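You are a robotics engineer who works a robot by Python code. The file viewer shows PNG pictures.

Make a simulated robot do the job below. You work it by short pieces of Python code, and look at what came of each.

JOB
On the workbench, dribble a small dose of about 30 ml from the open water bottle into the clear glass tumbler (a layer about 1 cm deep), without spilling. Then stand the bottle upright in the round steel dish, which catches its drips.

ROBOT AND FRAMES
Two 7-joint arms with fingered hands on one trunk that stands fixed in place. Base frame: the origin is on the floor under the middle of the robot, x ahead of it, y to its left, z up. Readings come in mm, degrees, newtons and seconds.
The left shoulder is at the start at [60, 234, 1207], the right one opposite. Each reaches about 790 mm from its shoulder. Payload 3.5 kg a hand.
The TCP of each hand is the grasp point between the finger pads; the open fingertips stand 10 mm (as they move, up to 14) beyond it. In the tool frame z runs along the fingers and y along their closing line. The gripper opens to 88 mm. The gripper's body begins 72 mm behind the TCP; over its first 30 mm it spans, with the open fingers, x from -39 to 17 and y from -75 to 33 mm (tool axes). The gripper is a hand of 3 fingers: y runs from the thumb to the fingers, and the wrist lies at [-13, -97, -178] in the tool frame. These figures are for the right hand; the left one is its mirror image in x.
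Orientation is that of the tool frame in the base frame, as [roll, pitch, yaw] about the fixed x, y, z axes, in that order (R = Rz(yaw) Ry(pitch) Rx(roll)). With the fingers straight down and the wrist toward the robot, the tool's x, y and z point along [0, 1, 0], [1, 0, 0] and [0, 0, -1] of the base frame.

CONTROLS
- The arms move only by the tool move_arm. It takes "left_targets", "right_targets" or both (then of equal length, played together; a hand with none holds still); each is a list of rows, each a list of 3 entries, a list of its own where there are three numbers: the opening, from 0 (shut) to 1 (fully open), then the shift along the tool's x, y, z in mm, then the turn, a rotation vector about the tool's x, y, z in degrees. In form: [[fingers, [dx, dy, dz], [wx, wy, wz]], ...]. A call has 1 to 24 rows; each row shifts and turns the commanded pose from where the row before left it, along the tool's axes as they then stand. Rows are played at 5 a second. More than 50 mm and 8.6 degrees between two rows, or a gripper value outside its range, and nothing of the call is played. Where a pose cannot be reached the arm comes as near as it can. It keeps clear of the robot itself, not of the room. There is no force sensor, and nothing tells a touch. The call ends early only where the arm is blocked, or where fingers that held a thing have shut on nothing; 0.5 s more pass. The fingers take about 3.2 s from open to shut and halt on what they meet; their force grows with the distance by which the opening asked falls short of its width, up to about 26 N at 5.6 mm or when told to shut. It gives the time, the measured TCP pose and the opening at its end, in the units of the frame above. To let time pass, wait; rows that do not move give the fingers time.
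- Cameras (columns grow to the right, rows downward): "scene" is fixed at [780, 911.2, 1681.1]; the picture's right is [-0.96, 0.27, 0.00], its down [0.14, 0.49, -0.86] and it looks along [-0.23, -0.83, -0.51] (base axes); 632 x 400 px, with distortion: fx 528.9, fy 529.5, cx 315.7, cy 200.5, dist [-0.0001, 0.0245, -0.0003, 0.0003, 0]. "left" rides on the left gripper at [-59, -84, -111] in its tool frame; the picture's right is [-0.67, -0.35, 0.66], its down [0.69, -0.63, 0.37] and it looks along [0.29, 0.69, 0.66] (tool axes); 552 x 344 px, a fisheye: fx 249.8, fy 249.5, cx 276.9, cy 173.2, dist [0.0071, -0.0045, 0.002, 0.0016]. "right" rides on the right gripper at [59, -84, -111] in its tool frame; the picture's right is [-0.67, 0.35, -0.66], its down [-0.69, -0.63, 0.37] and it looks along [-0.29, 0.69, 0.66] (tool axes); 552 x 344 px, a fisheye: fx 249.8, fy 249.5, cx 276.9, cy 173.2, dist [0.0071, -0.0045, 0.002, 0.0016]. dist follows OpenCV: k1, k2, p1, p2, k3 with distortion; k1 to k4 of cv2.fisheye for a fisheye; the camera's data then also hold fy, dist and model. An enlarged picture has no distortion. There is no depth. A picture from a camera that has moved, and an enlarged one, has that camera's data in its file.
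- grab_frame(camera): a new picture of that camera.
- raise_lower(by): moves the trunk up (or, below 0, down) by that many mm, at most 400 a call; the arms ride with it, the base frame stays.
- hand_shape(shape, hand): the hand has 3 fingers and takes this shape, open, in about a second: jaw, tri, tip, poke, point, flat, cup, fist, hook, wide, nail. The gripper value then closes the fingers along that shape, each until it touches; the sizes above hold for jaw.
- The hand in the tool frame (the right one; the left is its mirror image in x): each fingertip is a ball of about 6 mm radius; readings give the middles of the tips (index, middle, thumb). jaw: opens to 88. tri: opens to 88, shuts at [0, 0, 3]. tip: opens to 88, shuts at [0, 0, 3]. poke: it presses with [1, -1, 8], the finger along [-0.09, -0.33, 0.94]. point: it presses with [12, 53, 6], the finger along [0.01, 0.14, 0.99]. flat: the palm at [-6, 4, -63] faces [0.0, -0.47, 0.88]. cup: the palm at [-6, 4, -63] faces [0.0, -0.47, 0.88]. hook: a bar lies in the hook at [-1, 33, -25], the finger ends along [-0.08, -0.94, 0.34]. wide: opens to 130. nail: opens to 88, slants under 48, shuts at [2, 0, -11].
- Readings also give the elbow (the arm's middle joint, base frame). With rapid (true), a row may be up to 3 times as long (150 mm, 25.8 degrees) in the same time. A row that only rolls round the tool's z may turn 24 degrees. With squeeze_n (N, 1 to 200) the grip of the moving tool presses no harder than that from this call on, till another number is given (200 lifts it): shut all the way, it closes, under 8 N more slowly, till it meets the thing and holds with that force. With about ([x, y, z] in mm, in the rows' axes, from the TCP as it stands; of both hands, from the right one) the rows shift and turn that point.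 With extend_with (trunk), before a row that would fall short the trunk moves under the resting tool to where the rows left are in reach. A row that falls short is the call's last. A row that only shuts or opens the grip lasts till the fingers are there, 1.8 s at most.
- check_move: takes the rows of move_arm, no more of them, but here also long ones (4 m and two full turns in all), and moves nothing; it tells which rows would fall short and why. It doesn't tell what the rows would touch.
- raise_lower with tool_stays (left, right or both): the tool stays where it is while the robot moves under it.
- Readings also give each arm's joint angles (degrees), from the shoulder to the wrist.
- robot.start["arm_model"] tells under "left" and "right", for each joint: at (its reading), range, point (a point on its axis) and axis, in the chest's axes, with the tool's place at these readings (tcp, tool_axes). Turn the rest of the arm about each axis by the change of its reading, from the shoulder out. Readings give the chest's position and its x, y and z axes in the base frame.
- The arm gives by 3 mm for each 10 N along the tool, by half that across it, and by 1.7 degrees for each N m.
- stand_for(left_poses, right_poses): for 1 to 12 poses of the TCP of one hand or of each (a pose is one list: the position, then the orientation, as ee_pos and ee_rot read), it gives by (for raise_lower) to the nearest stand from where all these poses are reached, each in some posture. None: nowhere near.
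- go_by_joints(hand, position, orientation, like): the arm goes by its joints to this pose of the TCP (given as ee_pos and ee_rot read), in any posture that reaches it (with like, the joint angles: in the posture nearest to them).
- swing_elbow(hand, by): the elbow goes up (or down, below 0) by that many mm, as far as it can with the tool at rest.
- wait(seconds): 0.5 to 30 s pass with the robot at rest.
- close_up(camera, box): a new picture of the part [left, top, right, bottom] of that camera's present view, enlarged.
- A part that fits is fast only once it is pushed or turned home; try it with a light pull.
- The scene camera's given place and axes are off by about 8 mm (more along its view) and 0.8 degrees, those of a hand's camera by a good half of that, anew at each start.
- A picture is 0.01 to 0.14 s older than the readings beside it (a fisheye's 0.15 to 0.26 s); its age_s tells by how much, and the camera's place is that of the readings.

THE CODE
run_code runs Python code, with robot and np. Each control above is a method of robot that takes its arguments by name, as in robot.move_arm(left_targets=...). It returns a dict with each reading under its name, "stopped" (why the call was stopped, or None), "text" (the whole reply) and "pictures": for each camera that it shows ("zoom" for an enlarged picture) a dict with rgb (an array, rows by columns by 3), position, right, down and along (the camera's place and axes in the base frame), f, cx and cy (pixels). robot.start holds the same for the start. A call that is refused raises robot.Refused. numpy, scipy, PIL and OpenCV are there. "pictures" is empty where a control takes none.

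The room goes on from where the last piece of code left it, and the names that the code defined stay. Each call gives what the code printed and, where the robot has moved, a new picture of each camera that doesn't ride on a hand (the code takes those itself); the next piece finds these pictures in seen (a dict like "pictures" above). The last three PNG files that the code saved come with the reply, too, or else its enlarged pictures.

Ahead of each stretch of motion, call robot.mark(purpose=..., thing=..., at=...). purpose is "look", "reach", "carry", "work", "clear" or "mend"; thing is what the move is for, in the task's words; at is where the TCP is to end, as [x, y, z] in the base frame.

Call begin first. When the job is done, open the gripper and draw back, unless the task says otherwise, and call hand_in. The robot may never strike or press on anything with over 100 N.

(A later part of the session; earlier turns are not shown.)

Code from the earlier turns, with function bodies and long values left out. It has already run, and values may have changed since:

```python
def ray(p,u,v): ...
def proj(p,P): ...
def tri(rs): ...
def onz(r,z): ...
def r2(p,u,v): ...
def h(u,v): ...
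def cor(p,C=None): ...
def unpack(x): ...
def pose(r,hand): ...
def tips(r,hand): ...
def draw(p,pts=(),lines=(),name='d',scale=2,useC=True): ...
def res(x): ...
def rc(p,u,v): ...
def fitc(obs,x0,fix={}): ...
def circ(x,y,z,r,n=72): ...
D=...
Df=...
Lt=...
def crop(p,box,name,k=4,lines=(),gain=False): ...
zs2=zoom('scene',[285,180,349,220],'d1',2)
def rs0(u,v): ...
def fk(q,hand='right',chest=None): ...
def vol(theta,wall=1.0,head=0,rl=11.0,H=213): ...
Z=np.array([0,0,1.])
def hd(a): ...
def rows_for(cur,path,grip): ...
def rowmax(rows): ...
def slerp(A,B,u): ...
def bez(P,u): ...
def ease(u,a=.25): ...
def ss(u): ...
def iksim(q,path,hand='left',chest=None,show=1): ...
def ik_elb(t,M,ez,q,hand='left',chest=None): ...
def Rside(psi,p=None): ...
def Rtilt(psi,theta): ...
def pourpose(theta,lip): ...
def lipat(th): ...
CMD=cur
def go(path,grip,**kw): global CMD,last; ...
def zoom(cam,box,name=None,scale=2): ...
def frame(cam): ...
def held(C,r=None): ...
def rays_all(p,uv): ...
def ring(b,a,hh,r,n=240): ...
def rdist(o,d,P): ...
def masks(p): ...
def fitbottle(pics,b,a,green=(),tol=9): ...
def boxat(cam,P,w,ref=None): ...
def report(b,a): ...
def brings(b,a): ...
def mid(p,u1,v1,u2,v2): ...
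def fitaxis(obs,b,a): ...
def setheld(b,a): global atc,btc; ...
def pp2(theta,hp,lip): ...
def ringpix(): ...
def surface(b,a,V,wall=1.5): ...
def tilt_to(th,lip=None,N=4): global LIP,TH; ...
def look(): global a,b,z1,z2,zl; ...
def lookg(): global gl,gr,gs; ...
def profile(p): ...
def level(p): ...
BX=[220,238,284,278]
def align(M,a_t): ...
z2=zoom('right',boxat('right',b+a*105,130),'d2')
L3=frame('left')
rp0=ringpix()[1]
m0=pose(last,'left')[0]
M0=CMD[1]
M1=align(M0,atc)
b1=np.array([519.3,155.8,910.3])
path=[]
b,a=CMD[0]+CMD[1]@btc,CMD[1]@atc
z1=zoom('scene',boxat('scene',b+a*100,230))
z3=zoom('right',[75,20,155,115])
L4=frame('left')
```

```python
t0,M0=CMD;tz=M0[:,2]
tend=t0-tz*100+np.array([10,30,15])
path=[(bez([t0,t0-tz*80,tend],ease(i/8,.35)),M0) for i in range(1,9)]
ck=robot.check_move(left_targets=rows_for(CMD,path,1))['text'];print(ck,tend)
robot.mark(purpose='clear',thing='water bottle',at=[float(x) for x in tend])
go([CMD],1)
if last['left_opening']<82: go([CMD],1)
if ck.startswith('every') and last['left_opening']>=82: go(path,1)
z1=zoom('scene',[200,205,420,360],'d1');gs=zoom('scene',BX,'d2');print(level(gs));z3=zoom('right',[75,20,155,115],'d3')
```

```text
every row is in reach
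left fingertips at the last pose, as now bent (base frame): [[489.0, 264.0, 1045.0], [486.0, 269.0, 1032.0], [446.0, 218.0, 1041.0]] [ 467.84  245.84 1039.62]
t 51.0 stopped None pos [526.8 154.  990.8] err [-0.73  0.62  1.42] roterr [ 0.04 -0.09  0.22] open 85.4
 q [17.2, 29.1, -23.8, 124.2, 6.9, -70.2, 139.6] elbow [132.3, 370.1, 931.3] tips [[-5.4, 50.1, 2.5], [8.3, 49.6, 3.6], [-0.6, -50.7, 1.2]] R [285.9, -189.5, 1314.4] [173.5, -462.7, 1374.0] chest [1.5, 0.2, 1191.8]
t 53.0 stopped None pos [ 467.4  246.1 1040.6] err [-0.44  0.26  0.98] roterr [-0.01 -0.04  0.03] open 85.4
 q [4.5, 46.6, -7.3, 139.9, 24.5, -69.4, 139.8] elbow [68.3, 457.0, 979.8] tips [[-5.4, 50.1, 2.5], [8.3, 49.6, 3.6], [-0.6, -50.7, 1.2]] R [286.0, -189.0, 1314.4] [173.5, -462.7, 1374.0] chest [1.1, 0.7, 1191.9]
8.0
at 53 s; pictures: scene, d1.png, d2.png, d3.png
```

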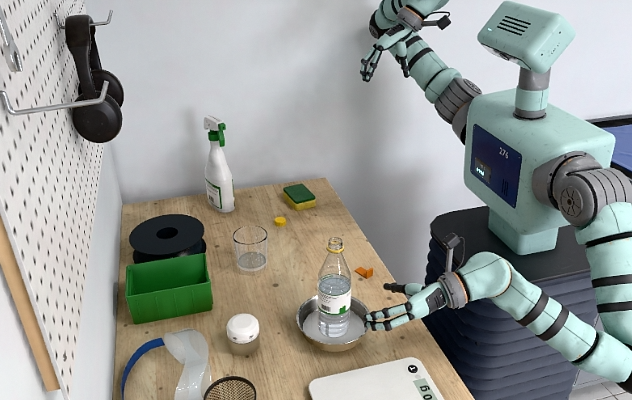

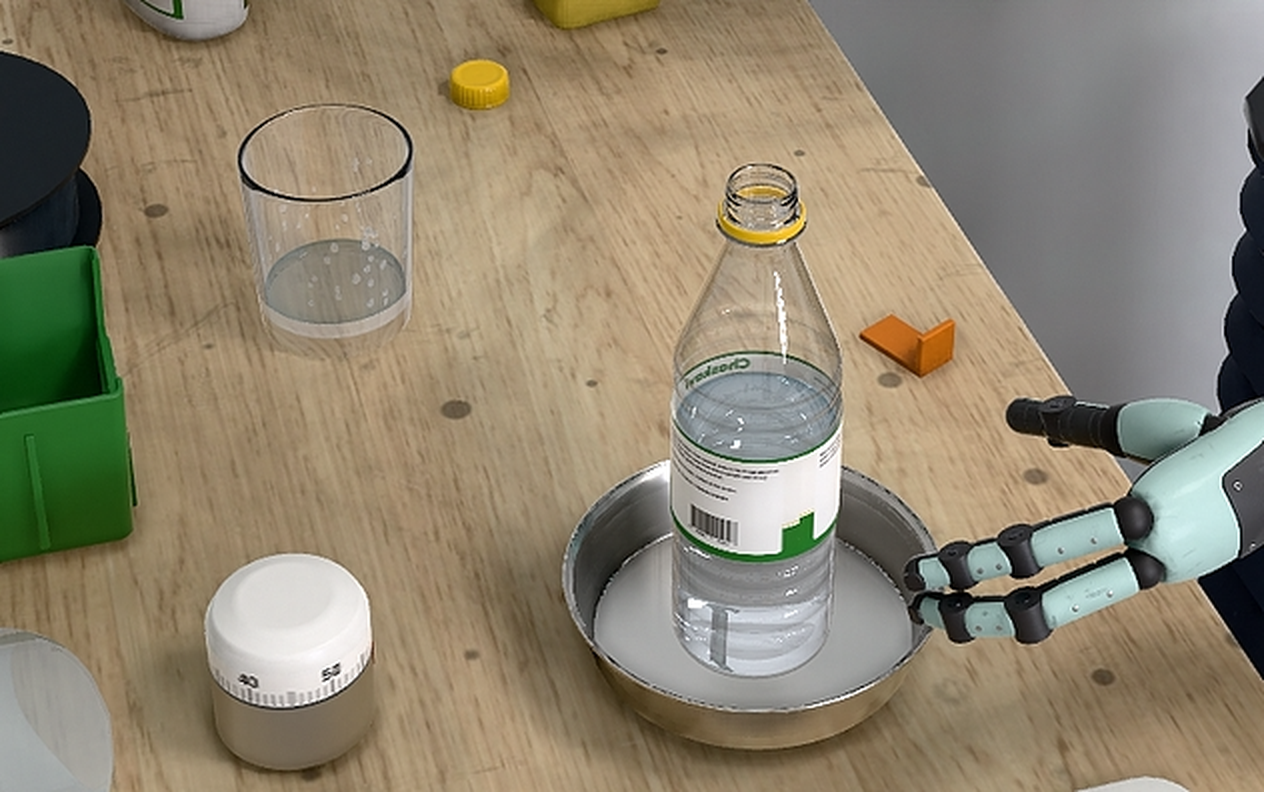

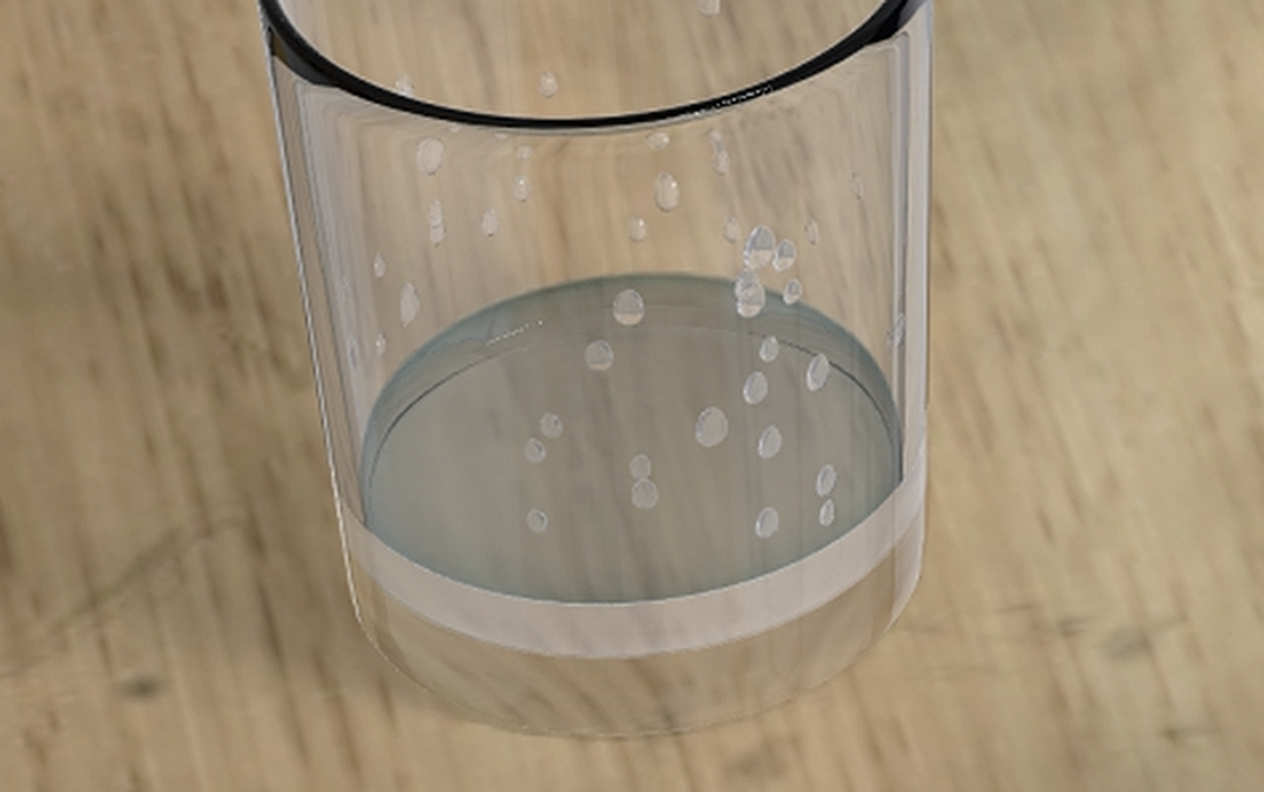

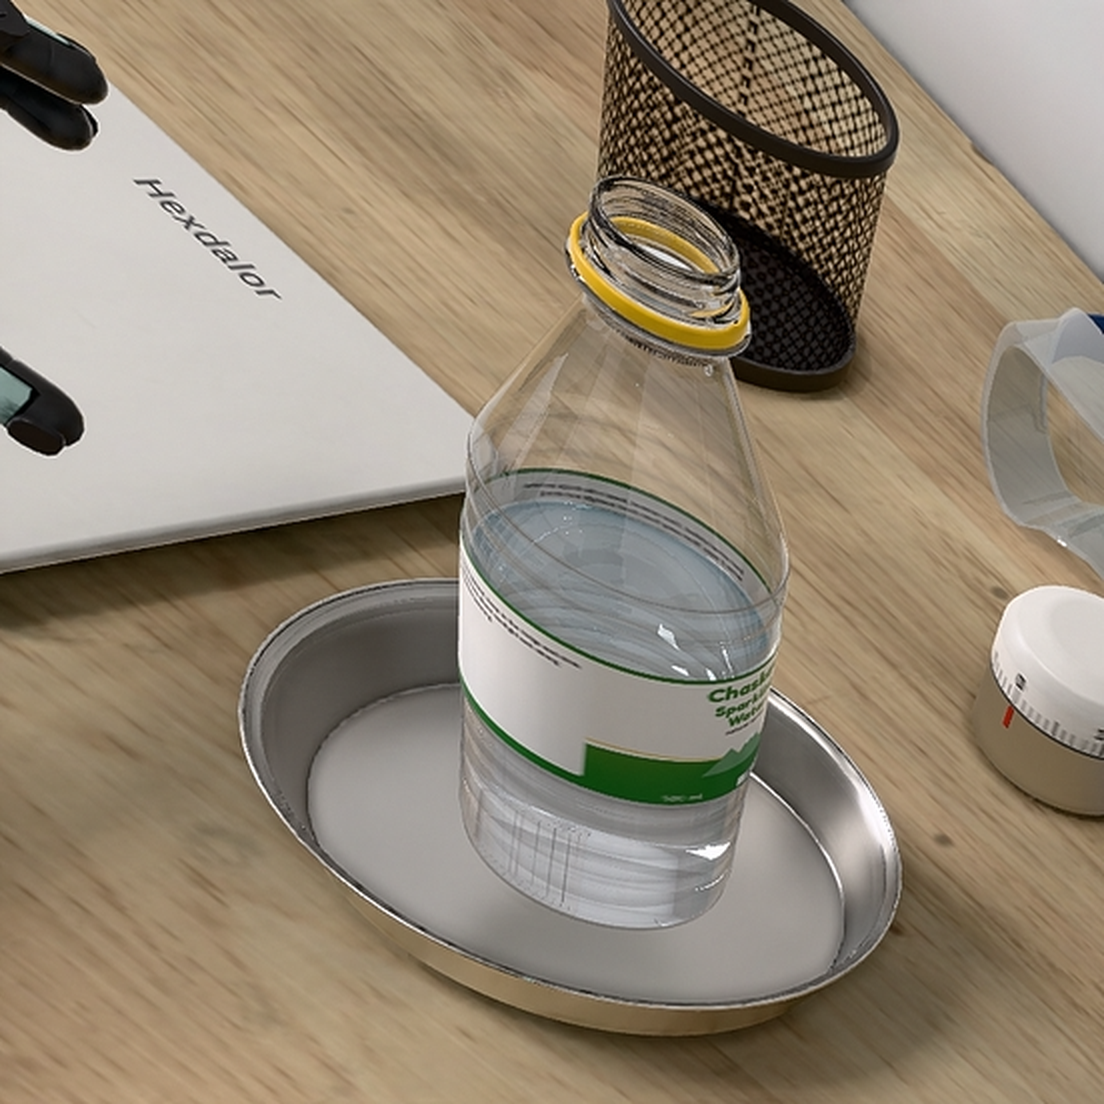

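```python
zb2=zoom('scene',[300,265,372,310],'d1');zs5=zoom('scene',[205,225,325,300],'d2');zr5=zoom('right',[140,80,250,190],'d3')
bc=tri([mid(z1,718,218,806,220),mid(z3,570,240,749,325)]);print(bc)
cx,cy=bc[0][:2]
print('label',fitc([(z1,[(757,352)])],[cx,cy,1023,32.6],{0:cx,1:cy,3:32.6})[0],'water',fitc([(z1,[(757,373)])],[cx,cy,1013,30.7],{0:cx,1:cy,3:30.7})[0])
print('start label',fitc([(zs2,[(635,171)])],Lt,{0:Lt[0],1:Lt[1],3:32.6})[0],'water',fitc([(zs2,[(635,178)])],Lt,{0:Lt[0],1:Lt[1],3:30.7})[0])
```

```text
(array([ 520.65,  155.24, 1111.36]), [np.float64(1.4064945861448677), np.float64(1.406494586145041)])
label [ 520.65  155.24 1024.58   32.6 ] water [ 520.65  155.24 1015.77   30.7 ]
start label [ 444.37 -214.42 1011.88   32.6 ] water [ 444.37 -214.42 1011.87   30.7 ]
at 53 s; pictures: d1.png, d2.png, d3.png
```

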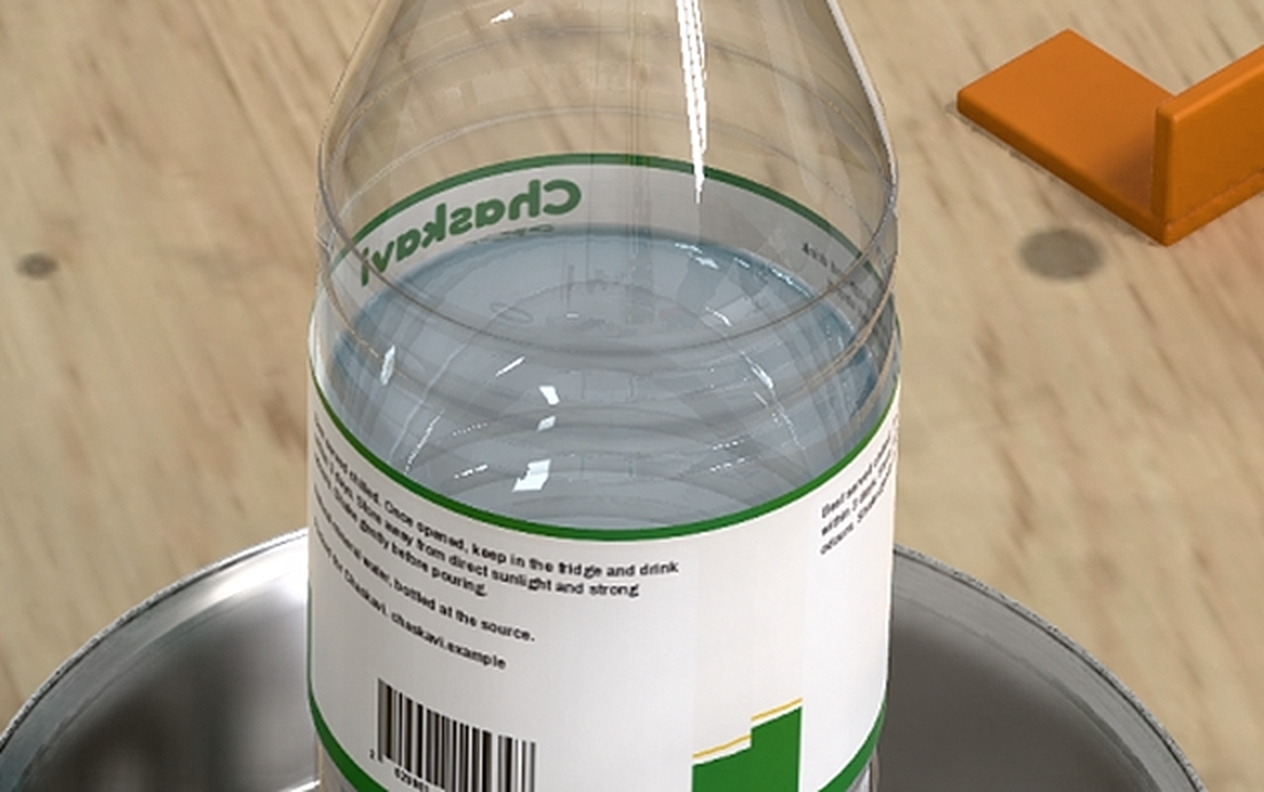

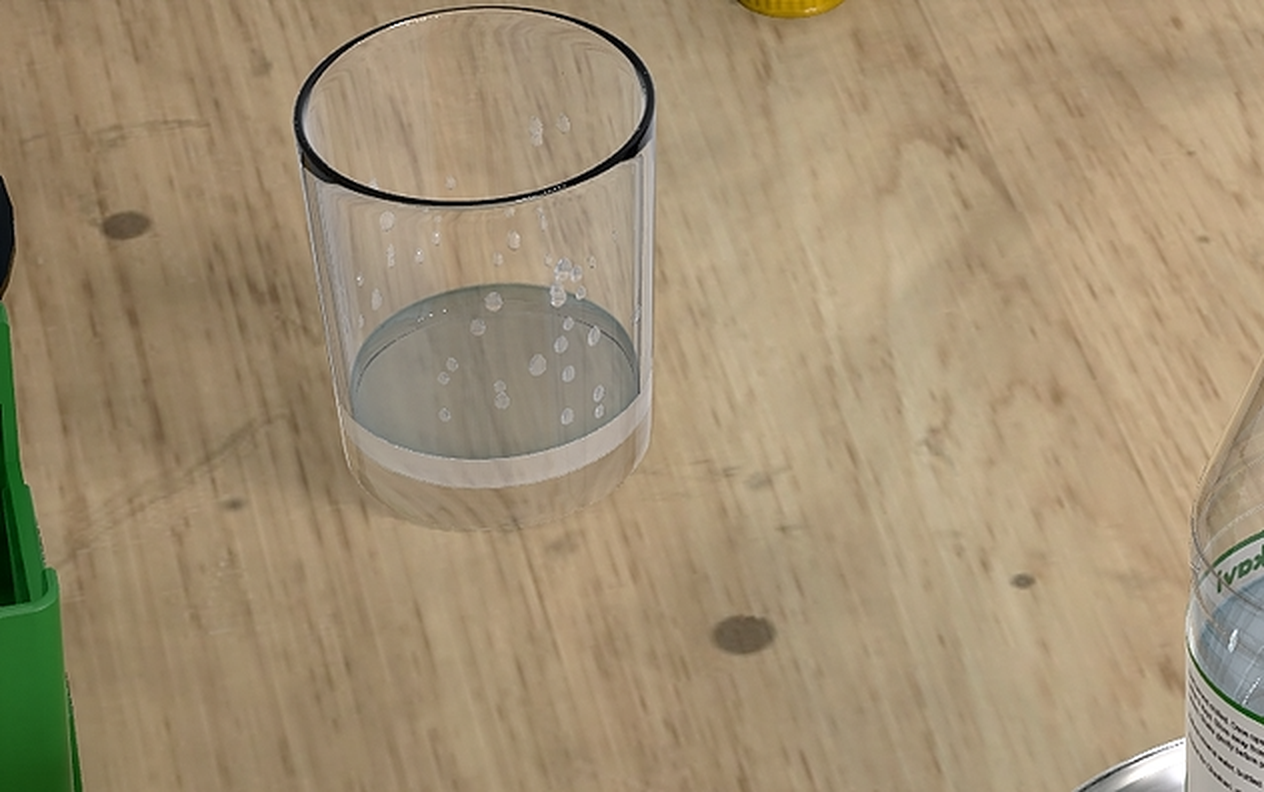

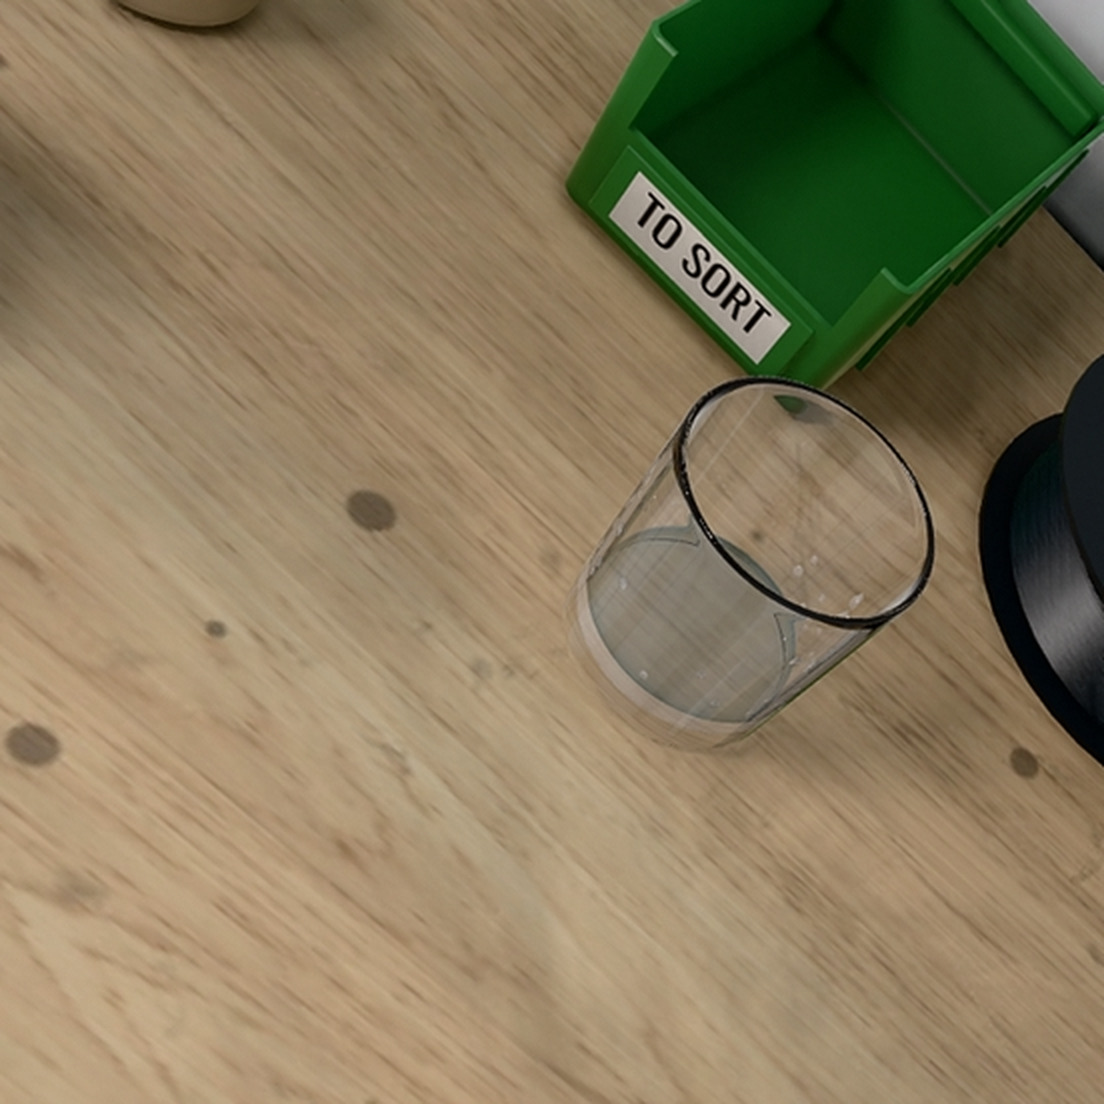

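Request:
hand_in()

```text
Handed in.
```

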